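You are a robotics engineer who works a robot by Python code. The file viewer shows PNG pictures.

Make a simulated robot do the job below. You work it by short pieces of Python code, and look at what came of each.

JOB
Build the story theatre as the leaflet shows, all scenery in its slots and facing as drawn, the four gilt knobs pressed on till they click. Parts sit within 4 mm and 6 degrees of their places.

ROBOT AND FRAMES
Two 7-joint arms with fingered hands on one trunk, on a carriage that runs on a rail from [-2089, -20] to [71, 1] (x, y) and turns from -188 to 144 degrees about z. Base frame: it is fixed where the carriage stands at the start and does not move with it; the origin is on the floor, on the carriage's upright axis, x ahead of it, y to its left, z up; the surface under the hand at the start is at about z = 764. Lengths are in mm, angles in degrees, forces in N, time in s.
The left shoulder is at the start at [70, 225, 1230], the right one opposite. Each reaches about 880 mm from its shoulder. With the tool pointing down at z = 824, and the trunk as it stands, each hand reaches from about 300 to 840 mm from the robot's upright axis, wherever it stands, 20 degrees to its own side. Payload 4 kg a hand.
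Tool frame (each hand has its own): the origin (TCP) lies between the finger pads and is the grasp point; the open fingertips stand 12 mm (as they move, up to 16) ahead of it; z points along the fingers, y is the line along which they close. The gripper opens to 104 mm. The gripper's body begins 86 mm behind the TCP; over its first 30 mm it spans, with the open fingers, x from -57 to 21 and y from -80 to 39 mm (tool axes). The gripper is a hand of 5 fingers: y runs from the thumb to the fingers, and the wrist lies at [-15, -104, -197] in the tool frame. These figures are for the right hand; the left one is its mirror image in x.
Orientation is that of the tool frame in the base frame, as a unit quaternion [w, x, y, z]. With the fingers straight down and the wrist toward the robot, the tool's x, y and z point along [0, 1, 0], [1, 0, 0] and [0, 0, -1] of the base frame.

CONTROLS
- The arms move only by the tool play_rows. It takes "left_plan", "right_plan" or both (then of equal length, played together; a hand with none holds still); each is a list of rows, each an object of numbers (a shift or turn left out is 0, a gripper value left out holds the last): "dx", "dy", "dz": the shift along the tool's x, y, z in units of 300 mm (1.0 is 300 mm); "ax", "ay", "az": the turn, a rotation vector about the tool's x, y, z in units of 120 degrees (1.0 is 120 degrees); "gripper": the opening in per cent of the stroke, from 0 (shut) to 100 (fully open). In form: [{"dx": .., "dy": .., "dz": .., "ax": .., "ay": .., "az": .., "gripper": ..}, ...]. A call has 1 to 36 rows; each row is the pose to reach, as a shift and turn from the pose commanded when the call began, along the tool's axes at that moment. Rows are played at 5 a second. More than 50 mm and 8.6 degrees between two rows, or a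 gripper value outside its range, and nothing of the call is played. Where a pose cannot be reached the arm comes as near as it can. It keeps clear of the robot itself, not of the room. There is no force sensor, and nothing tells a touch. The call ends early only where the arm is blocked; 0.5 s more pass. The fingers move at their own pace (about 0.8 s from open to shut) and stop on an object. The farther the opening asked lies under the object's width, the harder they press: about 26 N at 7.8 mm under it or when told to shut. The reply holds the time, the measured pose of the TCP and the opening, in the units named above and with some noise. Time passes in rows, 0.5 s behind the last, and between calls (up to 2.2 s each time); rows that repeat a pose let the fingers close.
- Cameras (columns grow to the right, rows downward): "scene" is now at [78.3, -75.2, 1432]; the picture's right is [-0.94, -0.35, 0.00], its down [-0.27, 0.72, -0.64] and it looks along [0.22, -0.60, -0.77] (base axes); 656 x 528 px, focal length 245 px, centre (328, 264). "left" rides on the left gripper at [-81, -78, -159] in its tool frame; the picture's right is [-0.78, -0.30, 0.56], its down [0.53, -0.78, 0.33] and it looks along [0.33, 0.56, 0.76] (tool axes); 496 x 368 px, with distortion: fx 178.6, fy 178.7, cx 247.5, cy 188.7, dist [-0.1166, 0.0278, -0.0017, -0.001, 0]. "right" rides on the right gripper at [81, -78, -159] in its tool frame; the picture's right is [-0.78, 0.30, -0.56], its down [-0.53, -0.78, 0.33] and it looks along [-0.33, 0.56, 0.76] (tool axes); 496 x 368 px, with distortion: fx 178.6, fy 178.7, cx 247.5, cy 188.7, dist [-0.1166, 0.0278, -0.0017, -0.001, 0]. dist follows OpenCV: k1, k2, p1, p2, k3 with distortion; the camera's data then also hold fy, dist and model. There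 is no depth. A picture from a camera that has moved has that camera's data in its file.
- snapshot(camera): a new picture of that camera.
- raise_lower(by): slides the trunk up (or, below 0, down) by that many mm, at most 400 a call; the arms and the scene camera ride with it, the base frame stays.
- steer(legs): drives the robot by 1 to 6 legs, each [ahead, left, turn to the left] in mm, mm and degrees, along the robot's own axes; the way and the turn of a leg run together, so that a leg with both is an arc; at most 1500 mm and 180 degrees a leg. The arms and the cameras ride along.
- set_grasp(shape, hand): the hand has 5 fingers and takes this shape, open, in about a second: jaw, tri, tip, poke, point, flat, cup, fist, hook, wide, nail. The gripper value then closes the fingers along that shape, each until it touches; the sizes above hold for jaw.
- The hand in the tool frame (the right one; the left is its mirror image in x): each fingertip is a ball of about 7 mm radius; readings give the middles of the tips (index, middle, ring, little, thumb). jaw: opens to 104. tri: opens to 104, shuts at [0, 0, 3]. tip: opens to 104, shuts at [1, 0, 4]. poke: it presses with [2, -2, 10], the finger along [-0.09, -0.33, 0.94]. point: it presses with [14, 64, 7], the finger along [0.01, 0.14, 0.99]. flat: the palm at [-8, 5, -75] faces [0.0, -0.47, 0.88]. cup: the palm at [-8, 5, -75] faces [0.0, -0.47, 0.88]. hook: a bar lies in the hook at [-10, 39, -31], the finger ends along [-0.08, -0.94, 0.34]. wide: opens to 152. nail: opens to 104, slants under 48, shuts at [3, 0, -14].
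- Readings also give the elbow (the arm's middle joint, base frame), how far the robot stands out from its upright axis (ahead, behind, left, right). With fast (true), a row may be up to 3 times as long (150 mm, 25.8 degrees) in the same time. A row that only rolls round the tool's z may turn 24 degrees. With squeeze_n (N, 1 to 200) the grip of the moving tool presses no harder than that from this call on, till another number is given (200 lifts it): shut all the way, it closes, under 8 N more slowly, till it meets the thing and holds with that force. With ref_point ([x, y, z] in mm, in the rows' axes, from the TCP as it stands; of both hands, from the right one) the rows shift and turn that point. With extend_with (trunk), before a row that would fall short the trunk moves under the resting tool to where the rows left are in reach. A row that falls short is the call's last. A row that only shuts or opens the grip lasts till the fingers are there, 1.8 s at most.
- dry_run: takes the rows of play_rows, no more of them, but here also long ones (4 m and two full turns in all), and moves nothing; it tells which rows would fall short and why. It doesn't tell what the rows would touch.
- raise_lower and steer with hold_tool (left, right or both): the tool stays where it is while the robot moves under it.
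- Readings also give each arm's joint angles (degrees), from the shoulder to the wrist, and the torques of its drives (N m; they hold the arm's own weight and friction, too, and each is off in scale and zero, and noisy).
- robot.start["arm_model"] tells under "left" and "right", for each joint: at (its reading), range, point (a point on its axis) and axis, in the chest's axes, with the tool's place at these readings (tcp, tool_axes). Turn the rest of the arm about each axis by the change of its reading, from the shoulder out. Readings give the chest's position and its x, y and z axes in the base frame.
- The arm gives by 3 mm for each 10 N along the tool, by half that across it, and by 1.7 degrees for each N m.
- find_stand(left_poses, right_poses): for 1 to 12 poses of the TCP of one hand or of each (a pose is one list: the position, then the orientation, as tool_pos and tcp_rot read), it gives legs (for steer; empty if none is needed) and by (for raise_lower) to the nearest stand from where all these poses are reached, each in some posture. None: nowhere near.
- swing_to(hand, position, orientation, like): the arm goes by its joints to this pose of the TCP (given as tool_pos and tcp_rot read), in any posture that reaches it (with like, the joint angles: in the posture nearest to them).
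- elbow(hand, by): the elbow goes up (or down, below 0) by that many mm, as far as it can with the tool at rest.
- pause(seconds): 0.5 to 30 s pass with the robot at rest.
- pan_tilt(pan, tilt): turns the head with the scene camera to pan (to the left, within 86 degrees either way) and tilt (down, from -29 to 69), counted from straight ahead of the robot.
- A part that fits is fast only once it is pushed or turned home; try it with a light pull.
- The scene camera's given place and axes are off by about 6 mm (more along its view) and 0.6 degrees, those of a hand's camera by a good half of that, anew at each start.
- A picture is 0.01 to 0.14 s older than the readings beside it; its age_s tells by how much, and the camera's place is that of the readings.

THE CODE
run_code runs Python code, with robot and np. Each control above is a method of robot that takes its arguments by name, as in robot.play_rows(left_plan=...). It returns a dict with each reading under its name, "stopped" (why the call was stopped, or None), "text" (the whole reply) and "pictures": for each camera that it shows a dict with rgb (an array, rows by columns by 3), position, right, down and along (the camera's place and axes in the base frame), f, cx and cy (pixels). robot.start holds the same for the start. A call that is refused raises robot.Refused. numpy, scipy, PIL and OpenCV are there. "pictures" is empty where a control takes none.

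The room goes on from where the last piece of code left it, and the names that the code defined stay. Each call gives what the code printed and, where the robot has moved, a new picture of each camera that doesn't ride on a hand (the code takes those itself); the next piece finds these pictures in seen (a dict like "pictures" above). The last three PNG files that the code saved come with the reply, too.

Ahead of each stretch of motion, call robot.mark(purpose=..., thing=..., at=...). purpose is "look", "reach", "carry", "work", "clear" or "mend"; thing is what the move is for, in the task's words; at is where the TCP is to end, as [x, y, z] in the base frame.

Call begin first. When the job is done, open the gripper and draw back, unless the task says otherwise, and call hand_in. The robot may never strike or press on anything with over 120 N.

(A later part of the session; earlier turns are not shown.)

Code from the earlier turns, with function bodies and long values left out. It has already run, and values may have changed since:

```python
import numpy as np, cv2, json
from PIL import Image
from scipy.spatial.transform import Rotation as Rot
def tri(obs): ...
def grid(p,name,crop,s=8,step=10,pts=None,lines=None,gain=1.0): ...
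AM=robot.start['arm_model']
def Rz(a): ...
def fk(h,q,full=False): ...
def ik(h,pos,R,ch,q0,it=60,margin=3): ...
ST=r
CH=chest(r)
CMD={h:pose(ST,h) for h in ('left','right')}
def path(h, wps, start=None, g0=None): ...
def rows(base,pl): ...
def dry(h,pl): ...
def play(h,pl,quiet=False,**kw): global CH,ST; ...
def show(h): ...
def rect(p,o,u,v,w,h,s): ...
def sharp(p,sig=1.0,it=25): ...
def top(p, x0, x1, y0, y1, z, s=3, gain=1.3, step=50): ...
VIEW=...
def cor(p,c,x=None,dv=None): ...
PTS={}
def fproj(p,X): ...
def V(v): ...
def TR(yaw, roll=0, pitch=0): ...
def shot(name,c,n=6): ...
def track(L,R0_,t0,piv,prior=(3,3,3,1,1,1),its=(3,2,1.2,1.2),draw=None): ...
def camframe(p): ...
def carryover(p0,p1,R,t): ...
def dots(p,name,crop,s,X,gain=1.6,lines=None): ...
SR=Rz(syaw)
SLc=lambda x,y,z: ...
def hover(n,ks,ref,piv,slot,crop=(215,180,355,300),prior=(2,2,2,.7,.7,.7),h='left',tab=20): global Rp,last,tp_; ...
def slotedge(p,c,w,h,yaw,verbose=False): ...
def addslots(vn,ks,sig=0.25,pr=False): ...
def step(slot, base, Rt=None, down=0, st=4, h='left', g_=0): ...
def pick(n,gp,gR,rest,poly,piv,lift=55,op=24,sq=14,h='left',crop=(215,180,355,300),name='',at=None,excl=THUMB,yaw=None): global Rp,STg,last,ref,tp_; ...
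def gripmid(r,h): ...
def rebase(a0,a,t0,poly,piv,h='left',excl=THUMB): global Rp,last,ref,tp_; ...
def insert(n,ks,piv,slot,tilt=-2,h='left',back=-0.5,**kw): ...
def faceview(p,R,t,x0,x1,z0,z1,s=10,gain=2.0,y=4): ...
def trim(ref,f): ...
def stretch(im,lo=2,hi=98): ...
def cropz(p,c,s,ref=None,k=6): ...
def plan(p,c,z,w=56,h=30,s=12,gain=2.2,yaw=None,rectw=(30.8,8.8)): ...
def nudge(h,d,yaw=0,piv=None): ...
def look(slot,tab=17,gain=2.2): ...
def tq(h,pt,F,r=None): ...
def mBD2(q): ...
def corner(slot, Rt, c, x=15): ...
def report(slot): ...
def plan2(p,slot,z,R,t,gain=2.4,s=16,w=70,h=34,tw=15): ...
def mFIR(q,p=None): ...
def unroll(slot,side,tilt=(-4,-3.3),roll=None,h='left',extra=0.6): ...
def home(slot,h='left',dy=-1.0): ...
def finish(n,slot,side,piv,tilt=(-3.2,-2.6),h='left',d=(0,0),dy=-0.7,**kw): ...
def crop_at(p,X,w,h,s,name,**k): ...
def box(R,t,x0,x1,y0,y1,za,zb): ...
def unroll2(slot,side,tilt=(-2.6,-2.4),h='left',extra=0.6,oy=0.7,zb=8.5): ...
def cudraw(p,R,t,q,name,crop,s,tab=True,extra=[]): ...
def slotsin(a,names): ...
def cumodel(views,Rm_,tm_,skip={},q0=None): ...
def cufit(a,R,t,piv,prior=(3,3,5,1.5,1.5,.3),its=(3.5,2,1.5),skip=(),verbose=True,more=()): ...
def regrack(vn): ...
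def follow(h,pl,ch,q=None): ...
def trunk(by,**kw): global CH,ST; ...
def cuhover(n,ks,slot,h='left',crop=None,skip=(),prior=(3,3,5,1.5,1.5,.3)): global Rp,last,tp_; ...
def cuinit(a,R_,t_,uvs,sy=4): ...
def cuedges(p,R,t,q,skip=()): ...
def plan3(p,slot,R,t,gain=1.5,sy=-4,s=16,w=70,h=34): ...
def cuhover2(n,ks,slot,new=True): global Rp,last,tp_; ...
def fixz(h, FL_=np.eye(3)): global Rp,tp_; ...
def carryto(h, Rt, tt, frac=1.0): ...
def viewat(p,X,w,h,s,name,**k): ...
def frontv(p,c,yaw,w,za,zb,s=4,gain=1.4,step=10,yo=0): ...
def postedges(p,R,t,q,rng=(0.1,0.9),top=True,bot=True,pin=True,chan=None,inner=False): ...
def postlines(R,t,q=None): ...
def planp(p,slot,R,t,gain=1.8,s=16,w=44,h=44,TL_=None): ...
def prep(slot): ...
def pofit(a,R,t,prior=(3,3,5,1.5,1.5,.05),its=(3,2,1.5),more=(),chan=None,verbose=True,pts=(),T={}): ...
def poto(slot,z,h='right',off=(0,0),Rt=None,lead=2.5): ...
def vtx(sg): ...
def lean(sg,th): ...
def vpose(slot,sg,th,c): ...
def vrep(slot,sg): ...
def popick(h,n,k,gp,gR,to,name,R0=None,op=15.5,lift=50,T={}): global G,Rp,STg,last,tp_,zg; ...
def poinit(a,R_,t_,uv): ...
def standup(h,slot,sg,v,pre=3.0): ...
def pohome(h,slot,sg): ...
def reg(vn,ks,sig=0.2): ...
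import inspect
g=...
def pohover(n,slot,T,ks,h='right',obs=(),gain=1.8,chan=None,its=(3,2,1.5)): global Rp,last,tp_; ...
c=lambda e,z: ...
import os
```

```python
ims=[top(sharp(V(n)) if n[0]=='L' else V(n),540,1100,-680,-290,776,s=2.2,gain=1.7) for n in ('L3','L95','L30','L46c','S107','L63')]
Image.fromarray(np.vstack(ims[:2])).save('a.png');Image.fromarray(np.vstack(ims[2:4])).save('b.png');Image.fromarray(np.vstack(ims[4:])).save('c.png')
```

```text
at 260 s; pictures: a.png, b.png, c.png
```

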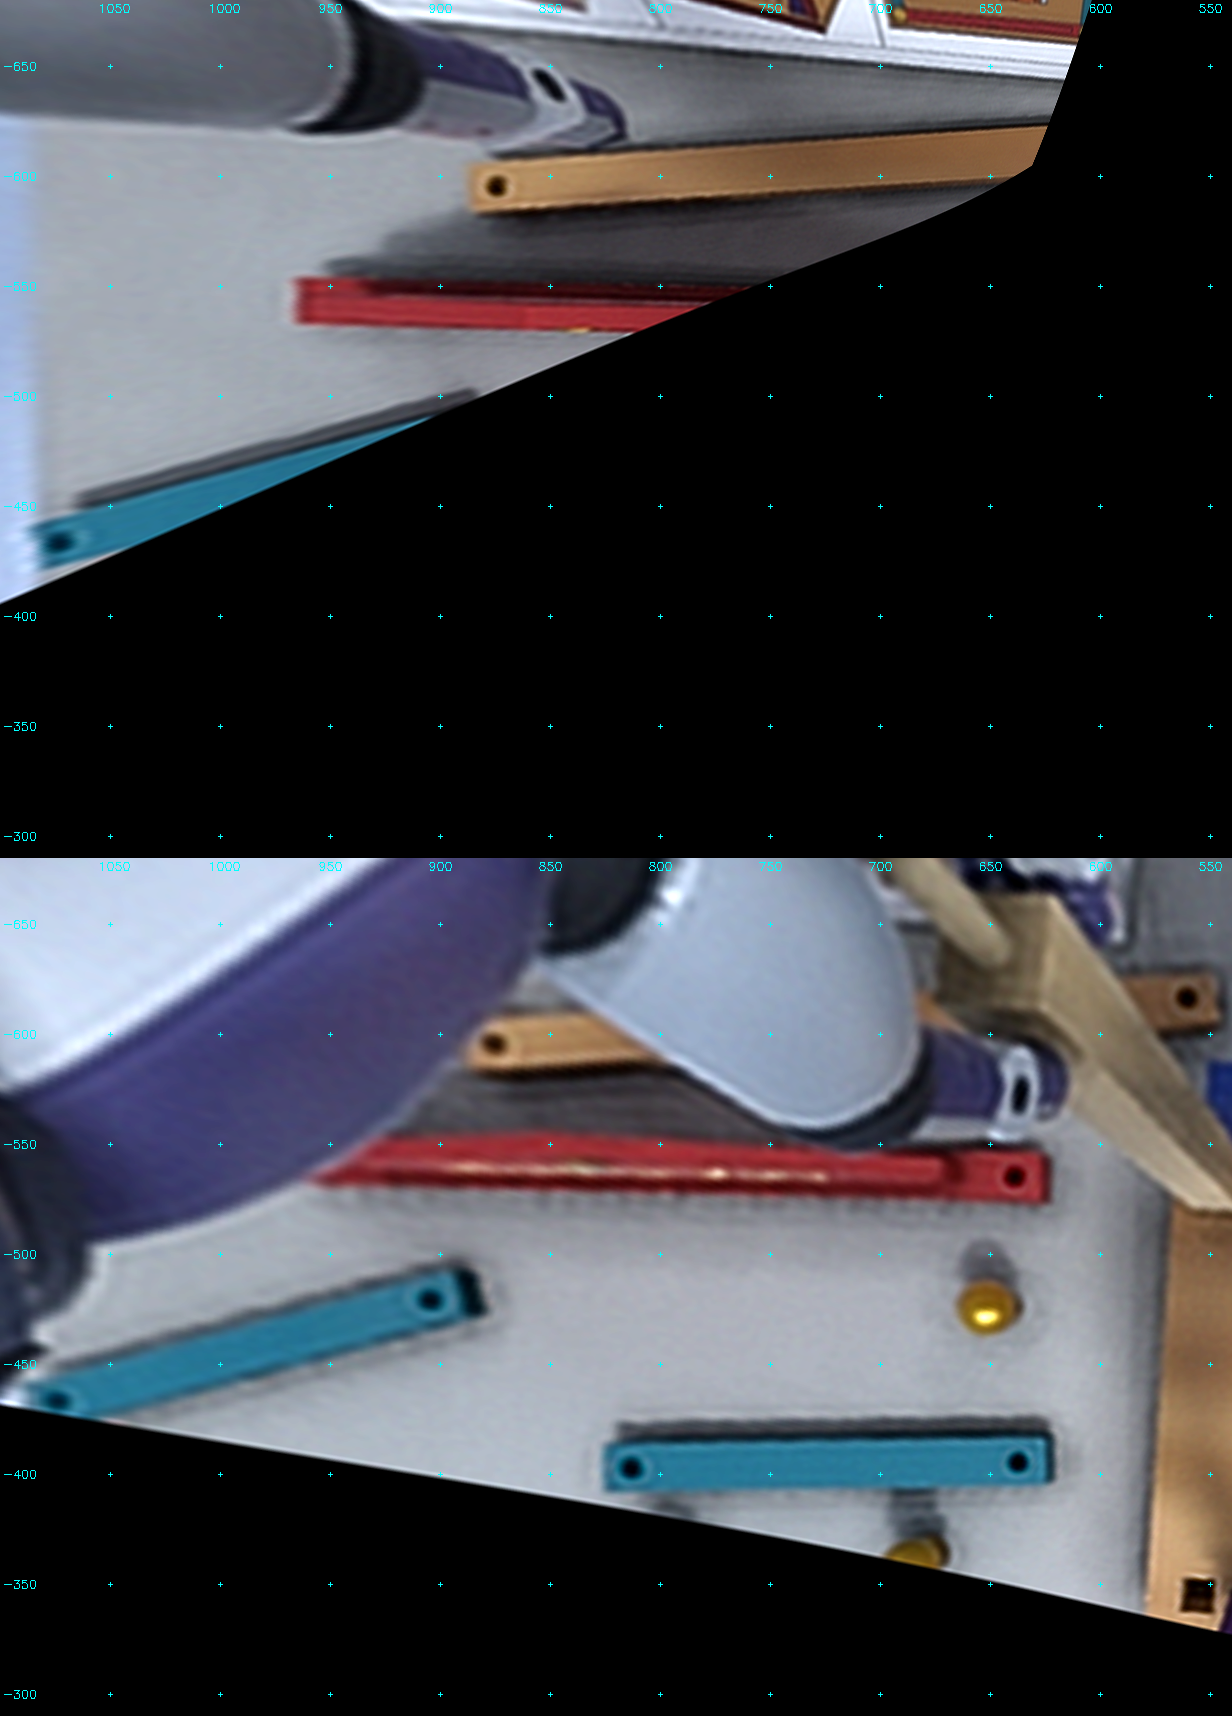

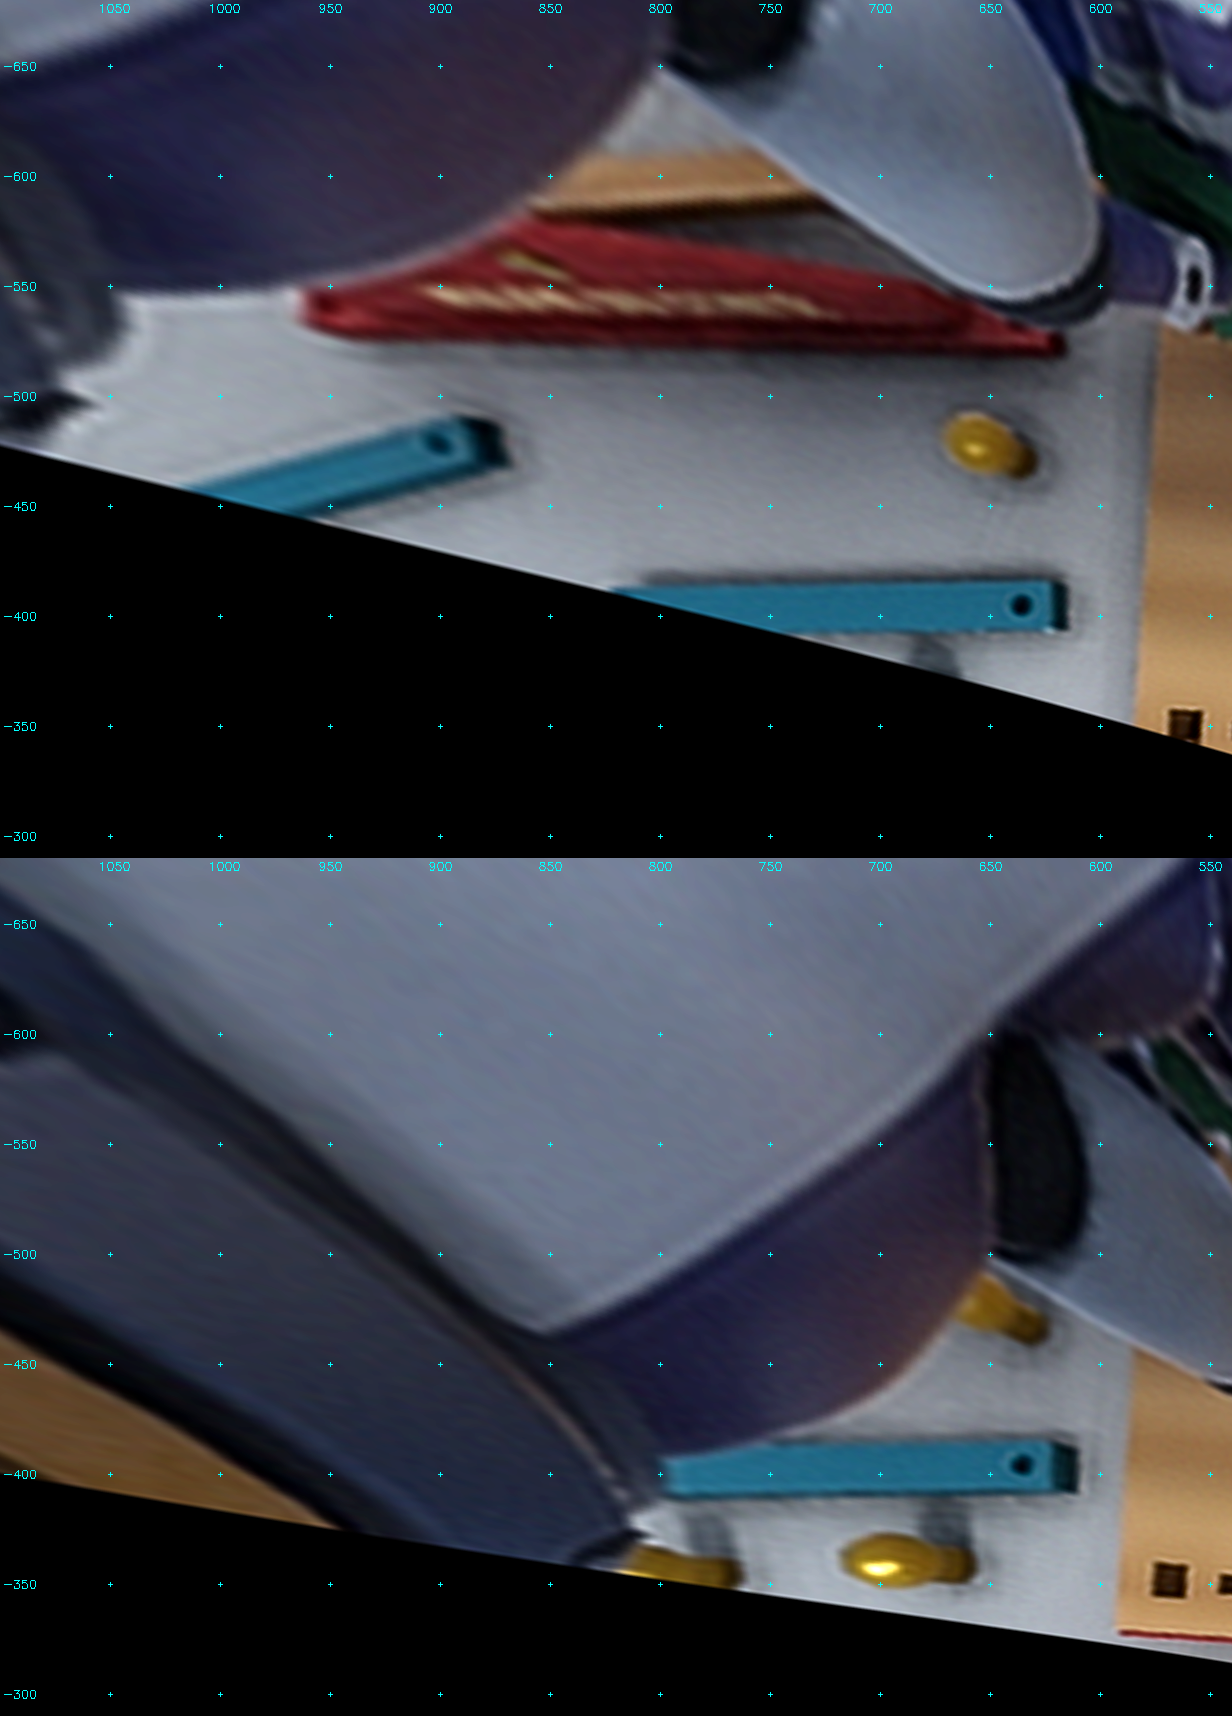

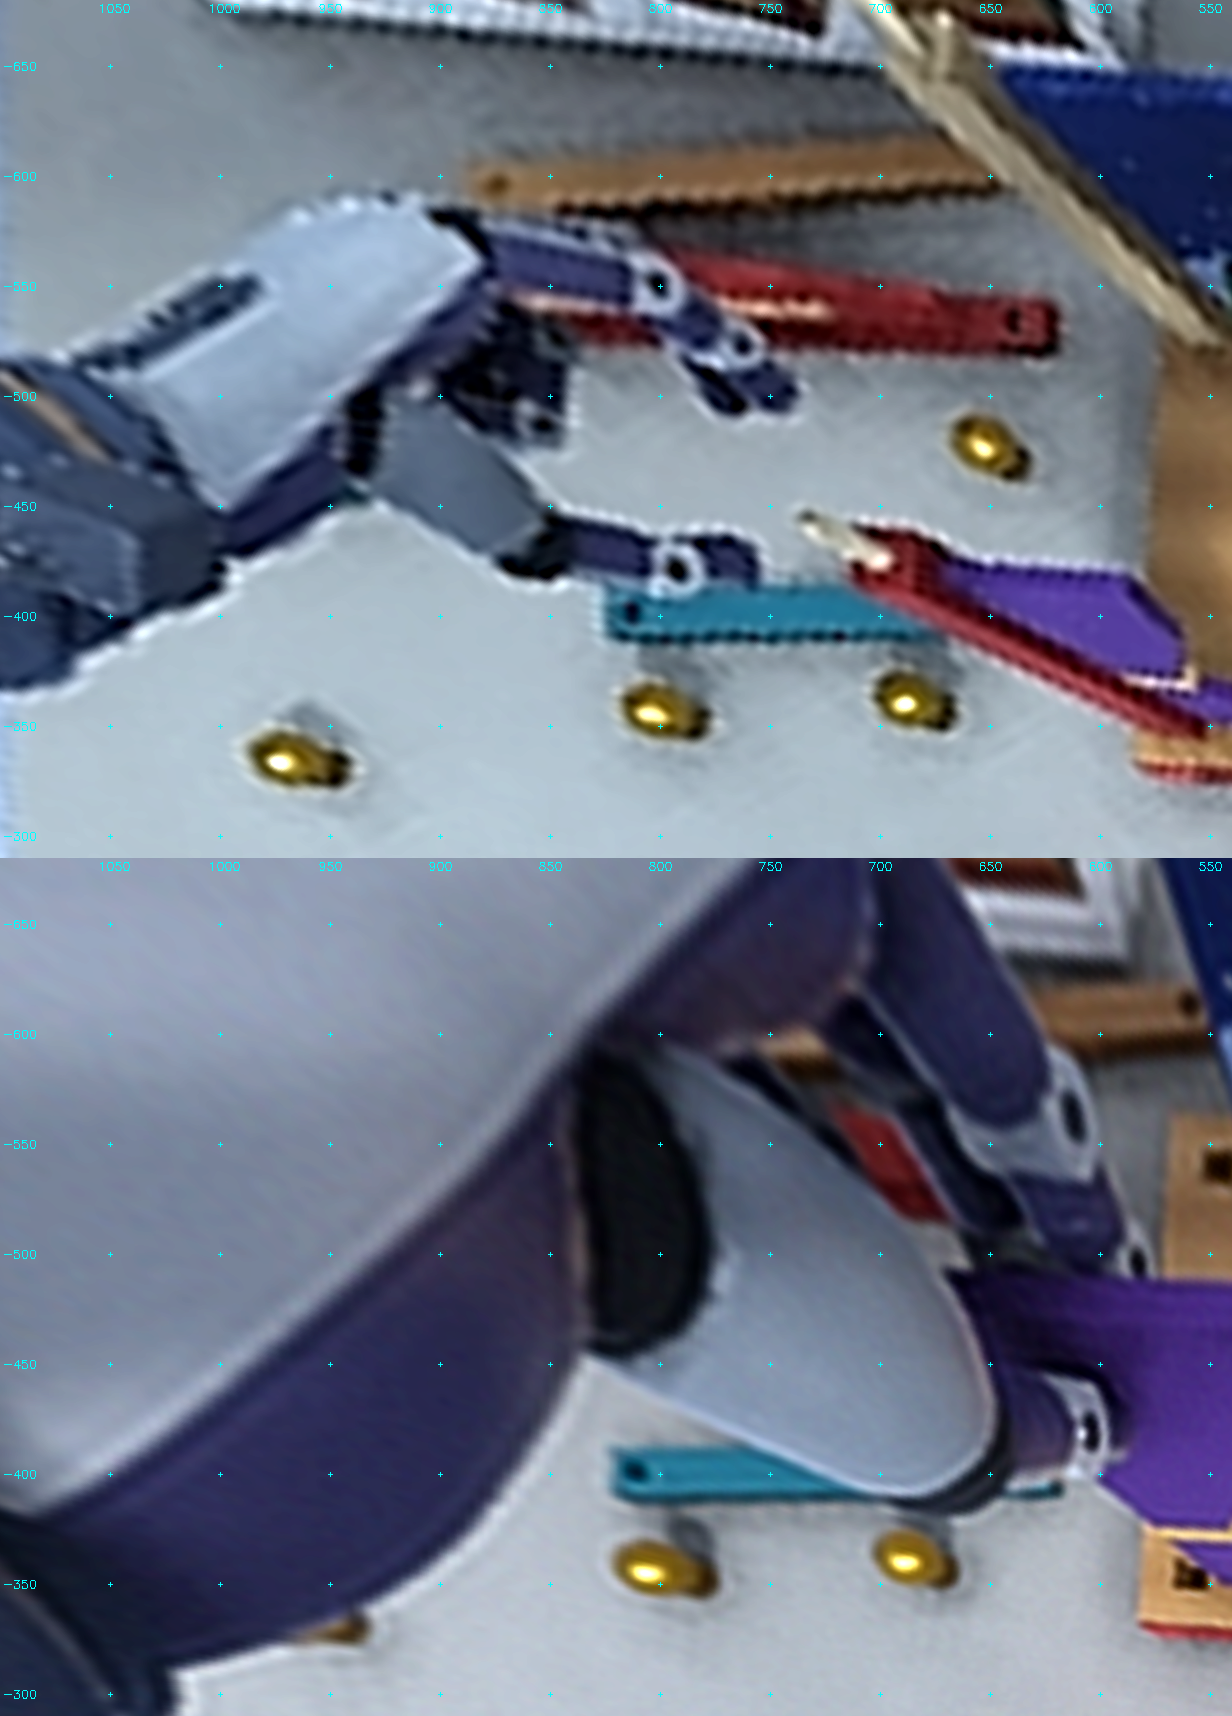

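```python
print(CH, AM['left']['range'],AM['left']['point'],AM['left']['tcp'])
c0=Rz(84.4)@(CH[0]-[65,0.8,0]);print(c0)
def chs(hd,z,x=65): return np.array([x,0.8,0])+Rz(hd)@[c0[0],c0[1],z],Rz(hd)@Rz(84.4)@CH[1]
def q_(R): 
    x,y,z,w=Rot.from_matrix(R).as_quat();return [w,x,y,z]
cB=(PTS['B1']+PTS['B2'])/2;dB=(PTS['B1']-PTS['B2']);dB[2]=0;dB/=np.linalg.norm(dB);yB=np.degrees(np.arctan2(dB[1],dB[0]));print(cB,yB)
for hand in ('left','right'):
  for off,roll in ((0,0),(0,15),(30,15),(50,15),(0,30),(0,40)):
    p=cB-off*dB;p[2]=775
    r=robot.find_stand(**{hand+'_poses':[[*map(float,p),*map(float,q_(TR(yB,roll,3)))]]})
    print(hand,off,roll,r['text'].replace('\n',' | '))
```

```text
(array([  65.7,    0.9, 1441. ]), array([[ 0.1,  1. , -0. ],
       [-1. ,  0.1,  0. ],
       [ 0. ,  0. ,  1. ]])) [[-66.0, 170.0], [-23.0, 147.0], [-147.0, 147.0], [2.0, 144.0], [-164.0, 164.0], [-115.0, 115.0], [-172.0, 172.0]] [[70.0, 155.0, 0.0], [70.0, 225.0, 0.0], [168.0, 227.3, -28.0], [401.0, 218.5, -79.8], [456.8, 149.9, -24.4], [536.6, -2.0, 109.5], [569.7, -2.0, 65.6]] [641.0, -16.9, -87.8]
[  -0.     0.7 1441. ]
[ 989.7 -455.9  775.3] 14.972845975232312
left 0 0 legs: None | by: None
left 0 15 legs: None | by: None
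left 30 15 legs: None | by: None
left 50 15 legs: None | by: None
left 0 30 legs: None | by: None
left 0 40 legs: None | by: None
right 0 0 legs: None | by: None
right 0 15 legs: None | by: None
right 30 15 legs: None | by: None
right 50 15 legs: None | by: None
right 0 30 legs: None | by: None
right 0 40 legs: None | by: None
at 260 s; pictures: scene
```

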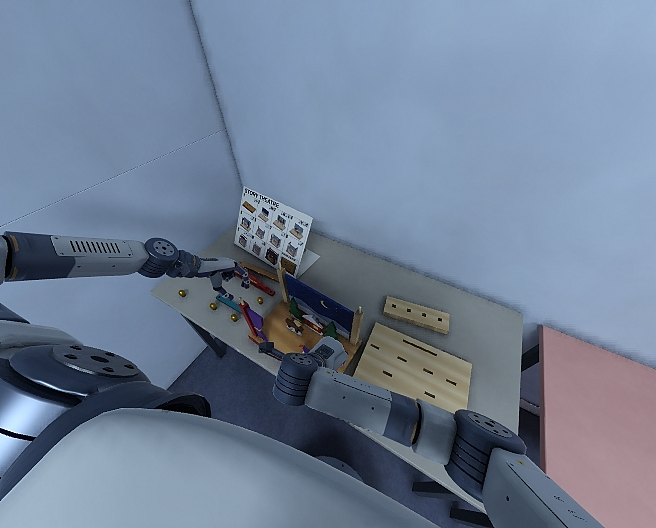

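```python
import itertools
WL={'left':np.array([15,-104,-197.]),'right':np.array([-15,-104,-197.])}
def wd(h,p,R,hd,z,x=71):
    c,C=chs(hd,z,x);s=c+C@[70,225 if h=='left' else -225,0];return np.linalg.norm(p+R@WL[h]-s)
for off,roll,pitch in ((0,15,3),(0,30,3),(0,40,3),(0,50,3),(30,15,3),(50,15,3),(70,15,3),(70,0,3),(85,0,3),(50,15,15),(30,20,15),(30,25,3)):
    p=cB-off*dB;p[2]=775;R=TR(yB,roll,pitch)
    print(off,roll,pitch,'left',[round(wd('left',p,R,-93,z)) for z in (960,1050,1150,1230)],'right',[round(wd('right',p,R,52,z)) for z in (960,1050,1150,1230)])
q=np.array(ST['left_joint angles']);
for e in (2,10,20,30,40):
    q[3]=e;T,RT,pts,axs=fk('left',q,True);print(e,np.linalg.norm(T+RT@WL['left']-[70,225,0]),np.linalg.norm(pts[5]-[70,225,0]))
T,RT,pts,axs=fk('left',q,True);print([RT.T@(x-T) for x in pts[4:]],[RT.T@x for x in axs[4:]])
print(robot.start['text'][:1500])
```

```text
0 15 3 left [689, 695, 714, 739] right [668, 675, 696, 722]
0 30 3 left [652, 660, 683, 711] right [635, 645, 671, 701]
0 40 3 left [631, 642, 668, 698] right [618, 631, 661, 694]
0 50 3 left [615, 629, 659, 692] right [606, 623, 657, 693]
30 15 3 left [666, 672, 692, 717] right [645, 652, 674, 701]
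50 15 3 left [651, 656, 677, 703] right [631, 638, 660, 688]
70 15 3 left [636, 642, 663, 689] right [616, 623, 646, 674]
70 0 3 left [675, 680, 699, 724] right [653, 658, 678, 704]
85 0 3 left [663, 668, 688, 714] right [642, 647, 667, 694]
50 15 15 left [628, 638, 663, 693] right [608, 619, 647, 678]
30 20 15 left [631, 641, 667, 697] right [613, 625, 653, 685]
30 25 3 left [641, 648, 670, 698] right [623, 632, 657, 686]
2 661.1310111385679 660.6218283828283
10 661.4998074646227 660.9943968118313
20 657.4339697976313 656.9369431792209
30 648.3690644680828 647.8844416727048
40 634.3742690999882 633.9059855296597
[array([ -39.7, -265.4, -333.2]), array([  14.9, -104.4, -197.3]), array([  14.9,  -71.3, -153.4])] [array([-0.3, -0.7, -0.6]), array([-0.6,  0.6, -0.5]), array([ 0. , -0.6, -0.8])]
time_s: 0.0
left_tool_pos: [640.7, -17.1, 1142.7]
left_tcp_rot: [0.0, 0.707, 0.707, 0.0]
left_opening: 103.7
left_shape: jaw
left_fingertips: [[-5.8, 58.5, 2.8], [11.0, 59.4, 4.2], [28.2, 60.2, 0.3], [43.3, 57.3, -18.5], [-0.6, -59.6, 2.3]]
left_joint angles: [74.1, 1.3, -45.4, 80.3, 27.3, -105.7, 46.5]
left_joint torques: [16.18, -1.04, 3.53, 3.86, -0.75, 0.42, 0.01]
left_elbow: [400.9, 219.0, 1148.4]
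right_tool_pos: [358.3, -419.0, 1054.8]
right_tcp_rot: [0.001, 0.707, 0.707, 0.0]
right_opening: 103.4
right_shape: jaw
right_fingertips: [[6.4, 58.5, 2.5], [-11.2, 58.5, 4.4], [-28.5, 58.8, -0.3], [-43.6, 56.9, -19.1], [-0.4, -59.3, 1.2]]
right_joint angles: [-18.5, 53.0, 48.3, 137.2, 67.2, -96.1, 16.5]
right_joint torques: [3.05, 13.1, 5.73, 1.85, -0.15, 0.66, 0.05]
right_elbow: [17.4, -504.5, 1042.6]
trunk travel left (down, up): [-725.0, 215.0]
robot x, y, heading: [1.3, 4.3, 0.0]
stands out: [717.0, 2310.0, 293.0, 579.0]
chest position: [0.7, -0.5, 1229.9]
chest axes: [[1.0, 0.0, 0.0], [0.0, 1.0, 0.0], [0.0, 0.0, 1.0]]
head pan, tilt: [-69.4, 50.4]
at 260 s; pictures: none, as the robot has not moved
```

```python
import time
def bik(h,p,R,ch,n=8,seed=0):
    # best margin over the elbow circle
    rg=np.array(AM[h]['range']);rn=np.random.default_rng(seed);best=(-99,None)
    for i in range(n):
        q0=rg[:,0]+(rg[:,1]-rg[:,0])*rn.uniform(.25,.75,7)
        for mg in (3,15,28):
            q,e=ik(h,p,R,ch,np.clip(q0,rg[:,0]+mg,rg[:,1]-mg),it=40,margin=mg)
            if e>1:
                if mg==3 and -e>best[0]: best=(-e,q)
                break
            m=min((q-rg[:,0]).min(),(rg[:,1]-q).min());q0=q
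            if m>best[0]: best=(m,q)
        if best[0]>=28: break
    return best
cA=(PTS['A1']+PTS['A2'])/2;cA[2]=775
zt=np.array([0,0,1.])
mid=lambda a,b,z:np.r_[((PTS[a]+PTS[b])/2)[:2],z]
at=lambda a,z:np.r_[PTS[a][:2],z]
C={'pickA y1':(cA,TR(1,0,3)),'pickA y181':(cA,TR(181,0,3)),
 'L86':(mid('PFL','PBL',1020),TR(86,0,3)),'L-94':(mid('PFL','PBL',1020),TR(-94,0,3)),
 'R86':(mid('PFR','PBR',1020),TR(86,0,3)),'R-94':(mid('PFR','PBR',1020),TR(-94,0,3)),
 'pickB d':(cB-70*dB,TR(yB,15,3)),'pickB a':(cB,TR(yB,38,3)),
 'd L86':(at('PBL',1020)+[0,18,0],TR(86,20,3)),'d L-94':(at('PFL',1020)-[0,18,0],TR(-94,20,3)),
 'd R86':(at('PBR',1020)+[0,18,0],TR(86,20,3)),'d R-94':(at('PFR',1020)-[0,18,0],TR(-94,20,3)),
 'a L86':(mid('PFL','PBL',1020),TR(86,38,3)),'a L-94':(mid('PFL','PBL',1020),TR(-94,38,3)),'a R86':(mid('PFR','PBR',1020),TR(86,38,3)),'a R-94':(mid('PFR','PBR',1020),TR(-94,38,3)),
 'pickH0':(np.array([797,-538,797.]),TR(-2,0,3)),'pickH20':(np.array([797,-538,797.]),TR(-2,20,3)),'putH0':(mid('PFL','PFR',1050),TR(-4,0,3)),'putH20':(mid('PFL','PFR',1050),TR(-4,20,3)),
 'pickM0':(np.array([718,-606,775.]),TR(4,0,3)),'pickM10':(np.array([718,-606,775.]),TR(4,10,3)),'putM0':(mid('PBL','PBR',1030),TR(-4,0,3)),'putM10':(mid('PBL','PBR',1030),TR(-4,10,3))}
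t0=time.time()
for k,(p,R) in C.items():
    print(k.ljust(11),[round(bik('left',p,R,chs(-93,z,71),n=5)[0]) for z in (1050,1150,1230,1330,1440)])
print(time.time()-t0)
```

```text
pickA y1    [28, 41, 57, 50, -19]
pickA y181  [22, 26, 15, -37, -91]
L86         [17, 16, 16, 17, 28]
L-94        [15, 28, 31, 36, 34]
R86         [-32, -24, -38, -32, 4]
R-94        [31, 25, 24, 28, 29]
pickB d     [33, 5, -25, -67, -99]
pickB a     [31, -8, -41, -89, -99]
d L86       [6, 4, 15, 17, 17]
d L-94      [28, 31, 38, 43, 49]
d R86       [-74, -59, -72, -71, -26]
d R-94      [6, -15, -19, 4, 17]
a L86       [10, 6, 9, 15, 17]
a L-94      [34, 40, 41, 47, 51]
a R86       [-84, -99, -99, -99, -70]
a R-94      [6, -10, -8, 8, 22]
pickH0      [41, 30, -7, -45, -99]
pickH20     [59, 58, 46, -5, -80]
putH0       [5, -31, -44, -35, 6]
putH20      [-79, -99, -74, -67, -3]
pickM0      [54, 44, 25, -39, -96]
pickM10     [63, 54, 40, -15, -77]
putM0       [26, 21, 19, 15, 28]
putM10      [22, 18, 15, 15, 28]
21.58395218849182
at 260 s; pictures: none, as the robot has not moved
```

```python
p,R=CMD['right']
for tgt,Rt in [((110,-560,1275),TR(90,0,35)),((110,-560,1275),TR(80,0,30)),((110,-560,1275),TR(75,-15,35))]:
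    pl=path('right',[(p+[-24,0,20],R,36,30),((150,-390,1085),TR(25,0,8),36,42),(tgt,Rt,36,42)])
    o=follow('right',pl,CH);print(tgt,[round(m) for q,e,m in o],o[-1][0],np.array(tgt)+Rt@[81,-78,-159],Rt@[-0.33,0.56,0.76]);print(dry('right',pl))
pl=path('left',[((724,-403,1062),TR(1,0,3),42,42)]);o=follow('left',pl,CH);print([round(m) for q,e,m in o],o[-1][0])
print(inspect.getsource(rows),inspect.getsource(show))
```

```text
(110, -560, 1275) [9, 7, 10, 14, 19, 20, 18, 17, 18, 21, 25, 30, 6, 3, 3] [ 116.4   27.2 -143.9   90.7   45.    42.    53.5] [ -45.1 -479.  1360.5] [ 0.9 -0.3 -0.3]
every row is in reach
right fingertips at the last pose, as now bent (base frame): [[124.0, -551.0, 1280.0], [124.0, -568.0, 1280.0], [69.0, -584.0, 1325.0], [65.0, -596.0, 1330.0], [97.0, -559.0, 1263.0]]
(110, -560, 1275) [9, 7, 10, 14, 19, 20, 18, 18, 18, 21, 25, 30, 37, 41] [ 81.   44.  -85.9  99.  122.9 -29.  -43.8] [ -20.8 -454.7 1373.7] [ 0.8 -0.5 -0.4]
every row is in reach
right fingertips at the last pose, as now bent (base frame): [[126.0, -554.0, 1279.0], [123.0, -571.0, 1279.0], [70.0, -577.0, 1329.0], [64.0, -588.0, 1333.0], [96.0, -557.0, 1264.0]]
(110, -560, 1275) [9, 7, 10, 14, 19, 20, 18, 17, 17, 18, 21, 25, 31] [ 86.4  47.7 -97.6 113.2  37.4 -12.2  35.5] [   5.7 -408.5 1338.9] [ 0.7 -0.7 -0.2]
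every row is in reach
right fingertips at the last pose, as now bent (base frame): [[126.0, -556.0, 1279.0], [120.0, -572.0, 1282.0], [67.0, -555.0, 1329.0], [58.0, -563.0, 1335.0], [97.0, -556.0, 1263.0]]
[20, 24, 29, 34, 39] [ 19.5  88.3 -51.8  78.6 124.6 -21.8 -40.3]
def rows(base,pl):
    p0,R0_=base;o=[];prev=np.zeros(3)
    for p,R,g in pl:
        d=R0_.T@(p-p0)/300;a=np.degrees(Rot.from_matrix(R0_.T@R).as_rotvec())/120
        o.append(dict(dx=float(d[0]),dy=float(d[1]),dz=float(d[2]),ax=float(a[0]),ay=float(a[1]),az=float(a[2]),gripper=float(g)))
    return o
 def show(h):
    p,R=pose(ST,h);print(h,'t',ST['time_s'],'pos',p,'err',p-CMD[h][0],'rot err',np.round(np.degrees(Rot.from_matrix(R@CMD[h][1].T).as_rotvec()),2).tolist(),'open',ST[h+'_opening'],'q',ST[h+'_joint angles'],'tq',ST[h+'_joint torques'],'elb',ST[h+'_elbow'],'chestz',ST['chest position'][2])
at 260 s; pictures: scene
```

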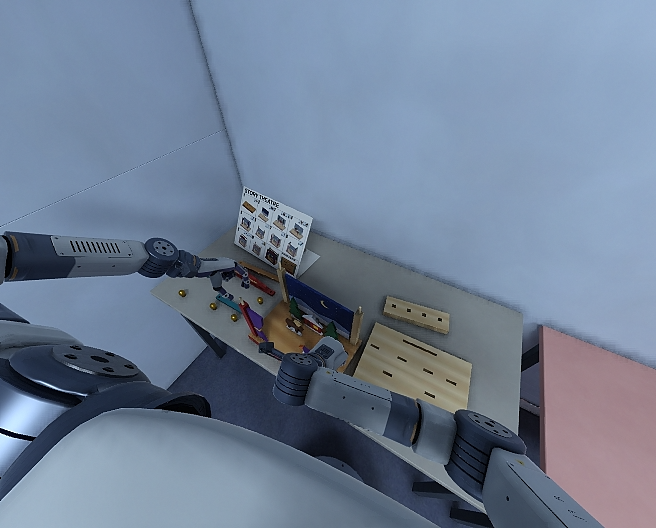

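```python
p,R=CMD['right']
robot.mark(purpose="clear",thing="red post",at=[100.,-560.,1250.])
play('right',path('right',[(p+[1,0,1.5],None,34)]))
pl=path('right',[(p+[-4,1,12],R,36,30),(p+[-26,0,26],R,36,30),((150,-390,1085),TR(25,0,6),36,42),((100,-560,1250),TR(84,0,16),36,42)])
o=follow('right',pl,CH);print([round(m) for q,e,m in o],[round(q[5]) for q,e,m in o])
play('right',pl)
aR=shot('R118','right',8);shot('S118','scene',8);aL=shot('L118','left',8)
PL_=[l for k in ('PFL','PFR','PBL','PBR') for l in postlines(SR,PTS[k])]
grid(aR,'a.png',(0,0,496,368),2.5,gain=1.3,lines=PL_,step=0)
viewat(V('S118'),mid('PFL','PBR',900),150,130,7,'b.png',gain=1.5,lines=PL_,step=0)
```

```text
right t 261.3 pos [ 240.5 -332.2  977.9] err [2.  0.3 0.8] rot err [-0.07, 0.0, -0.21] open 37.7 q [35.0, -6.3, -92.9, 90.5, -2.8, -104.3, 97.0] tq [9.08, -7.14, 4.88, 5.52, -0.68, -0.2, 0.08] elb [-76.7, -278.6, 1164.3] chestz 1441.3
[9, 7, 10, 14, 19, 21, 20, 20, 21, 24, 29, 35, 42, 50] [-106, -108, -105, -101, -96, -90, -81, -71, -61, -52, -43, -38, -39, -46]
right t 265.4 pos [  99.3 -562.1 1247.6] err [-0.7 -2.1 -2.4] rot err [0.05, -0.12, -0.21] open 37.1 q [77.1, 38.6, -77.1, 93.8, 106.9, -48.0, -33.9] tq [15.71, 2.32, 9.17, 1.89, 0.36, 0.71, 0.1] elb [-319.8, -378.5, 1379.7] chestz 1438.6
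at 265 s; pictures: scene, a.png, b.png
```

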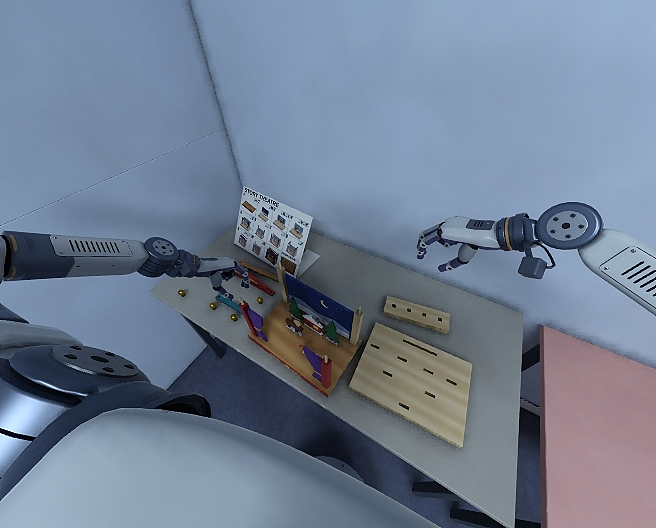

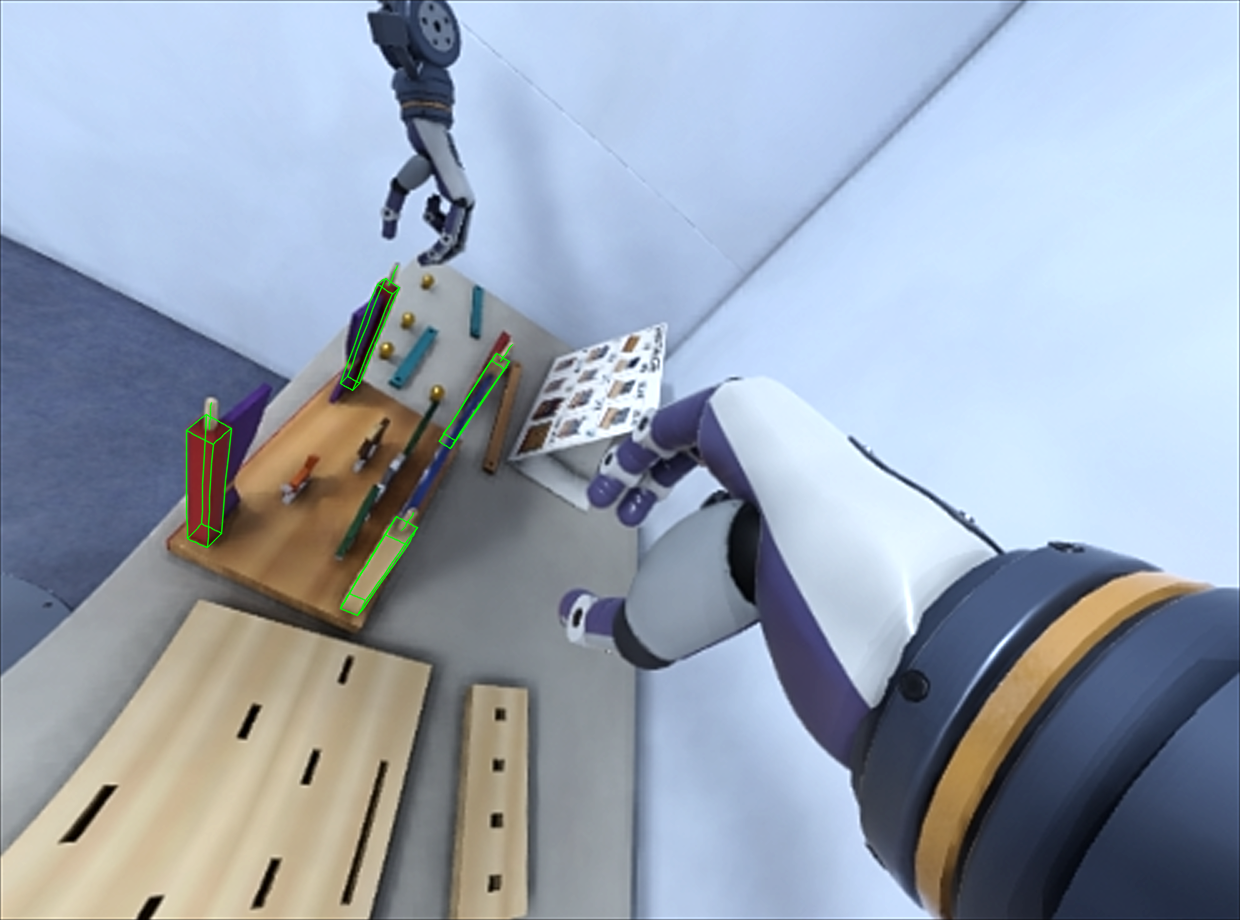

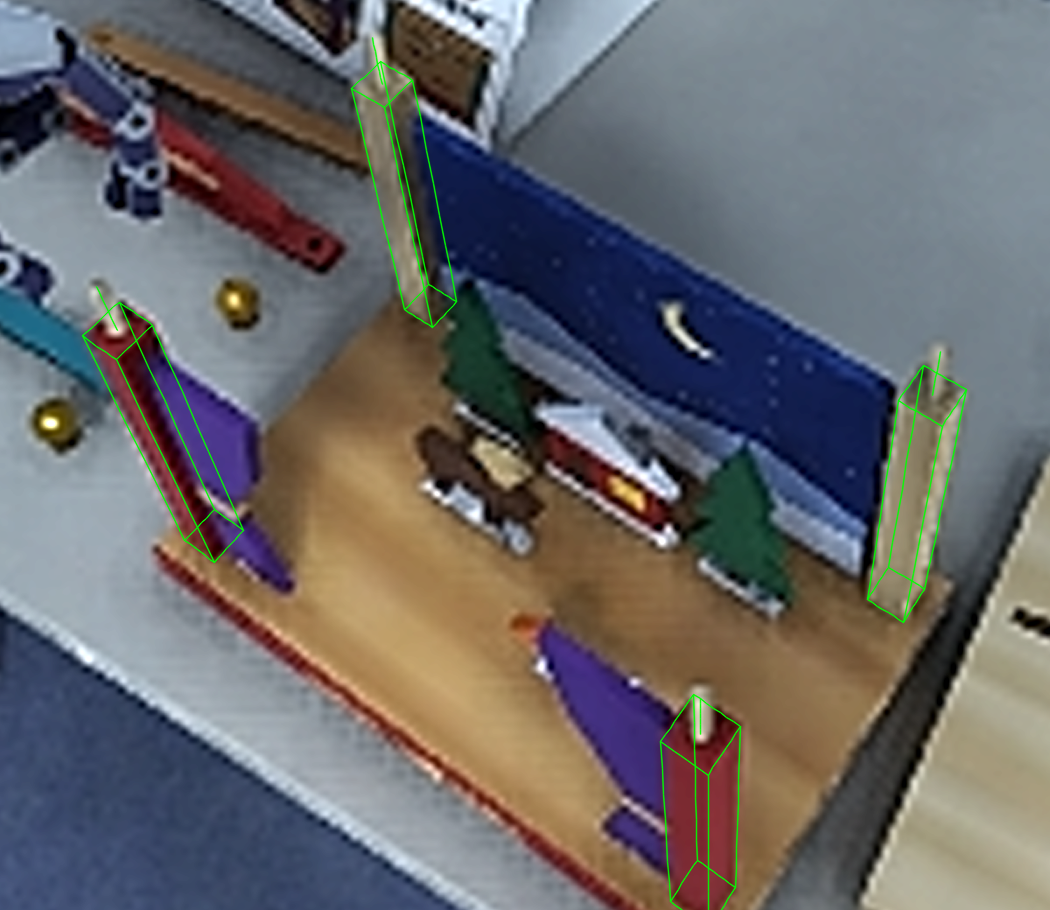

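```python
robot.mark(purpose="reach",thing="side rail",at=[724.,-403.,776.])
play('left',path('left',[((724,-403,1045),TR(1,0,3),42,42)]))
trunk(-200)
show('left');show('right')
aL=shot('L119','left',8);shot('S119','scene',8);shot('R119','right',8)
Image.fromarray(top(sharp(aL),590,860,-500,-320,776.5,s=4.5,gain=1.7,step=20)).save('a.png')
Image.fromarray(cv2.resize(g(sharp(aL)['rgb'],1.4),None,fx=2.5,fy=2.5,interpolation=cv2.INTER_CUBIC)).save('b.png')
```

```text
left t 266.8 pos [ 726.4 -403.6 1043.5] err [ 2.4 -0.6 -1.5] rot err [0.14, 0.02, -0.2] open 42.2 q [20.9, 85.9, -53.6, 75.8, 126.3, -22.0, -43.6] tq [5.37, 11.53, 4.49, -0.07, 0.29, 0.48, -0.01] elb [637.3, -38.6, 1404.9] chestz 1439.4
left [  -0.6   -0.4 -201. ]
right [  -1.1    0.4 -198.8]
None [65.3, 1.1, 1241.5]
left t 269.8 pos [ 725.8 -404.   842.5] err [ 1.8 -1.  -1.5] rot err [0.14, -0.09, -0.2] open 42.2 q [21.9, 85.7, -54.7, 75.7, 126.1, -21.7, -43.5] tq [5.86, 10.8, 4.65, -0.85, 0.23, 0.36, -0.02] elb [635.3, -42.0, 1206.8] chestz 1241.5
right t 269.8 pos [  98.5 -562.1 1048.6] err [-1.5 -2.1 -2.6] rot err [0.05, -0.12, -0.21] open 37.1 q [77.5, 38.7, -77.9, 93.7, 107.4, -47.5, -34.3] tq [15.6, 1.12, 9.29, 1.23, 0.45, 0.71, 0.07] elb [-321.1, -381.7, 1184.8] chestz 1241.5
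at 270 s; pictures: scene, a.png, b.png
```

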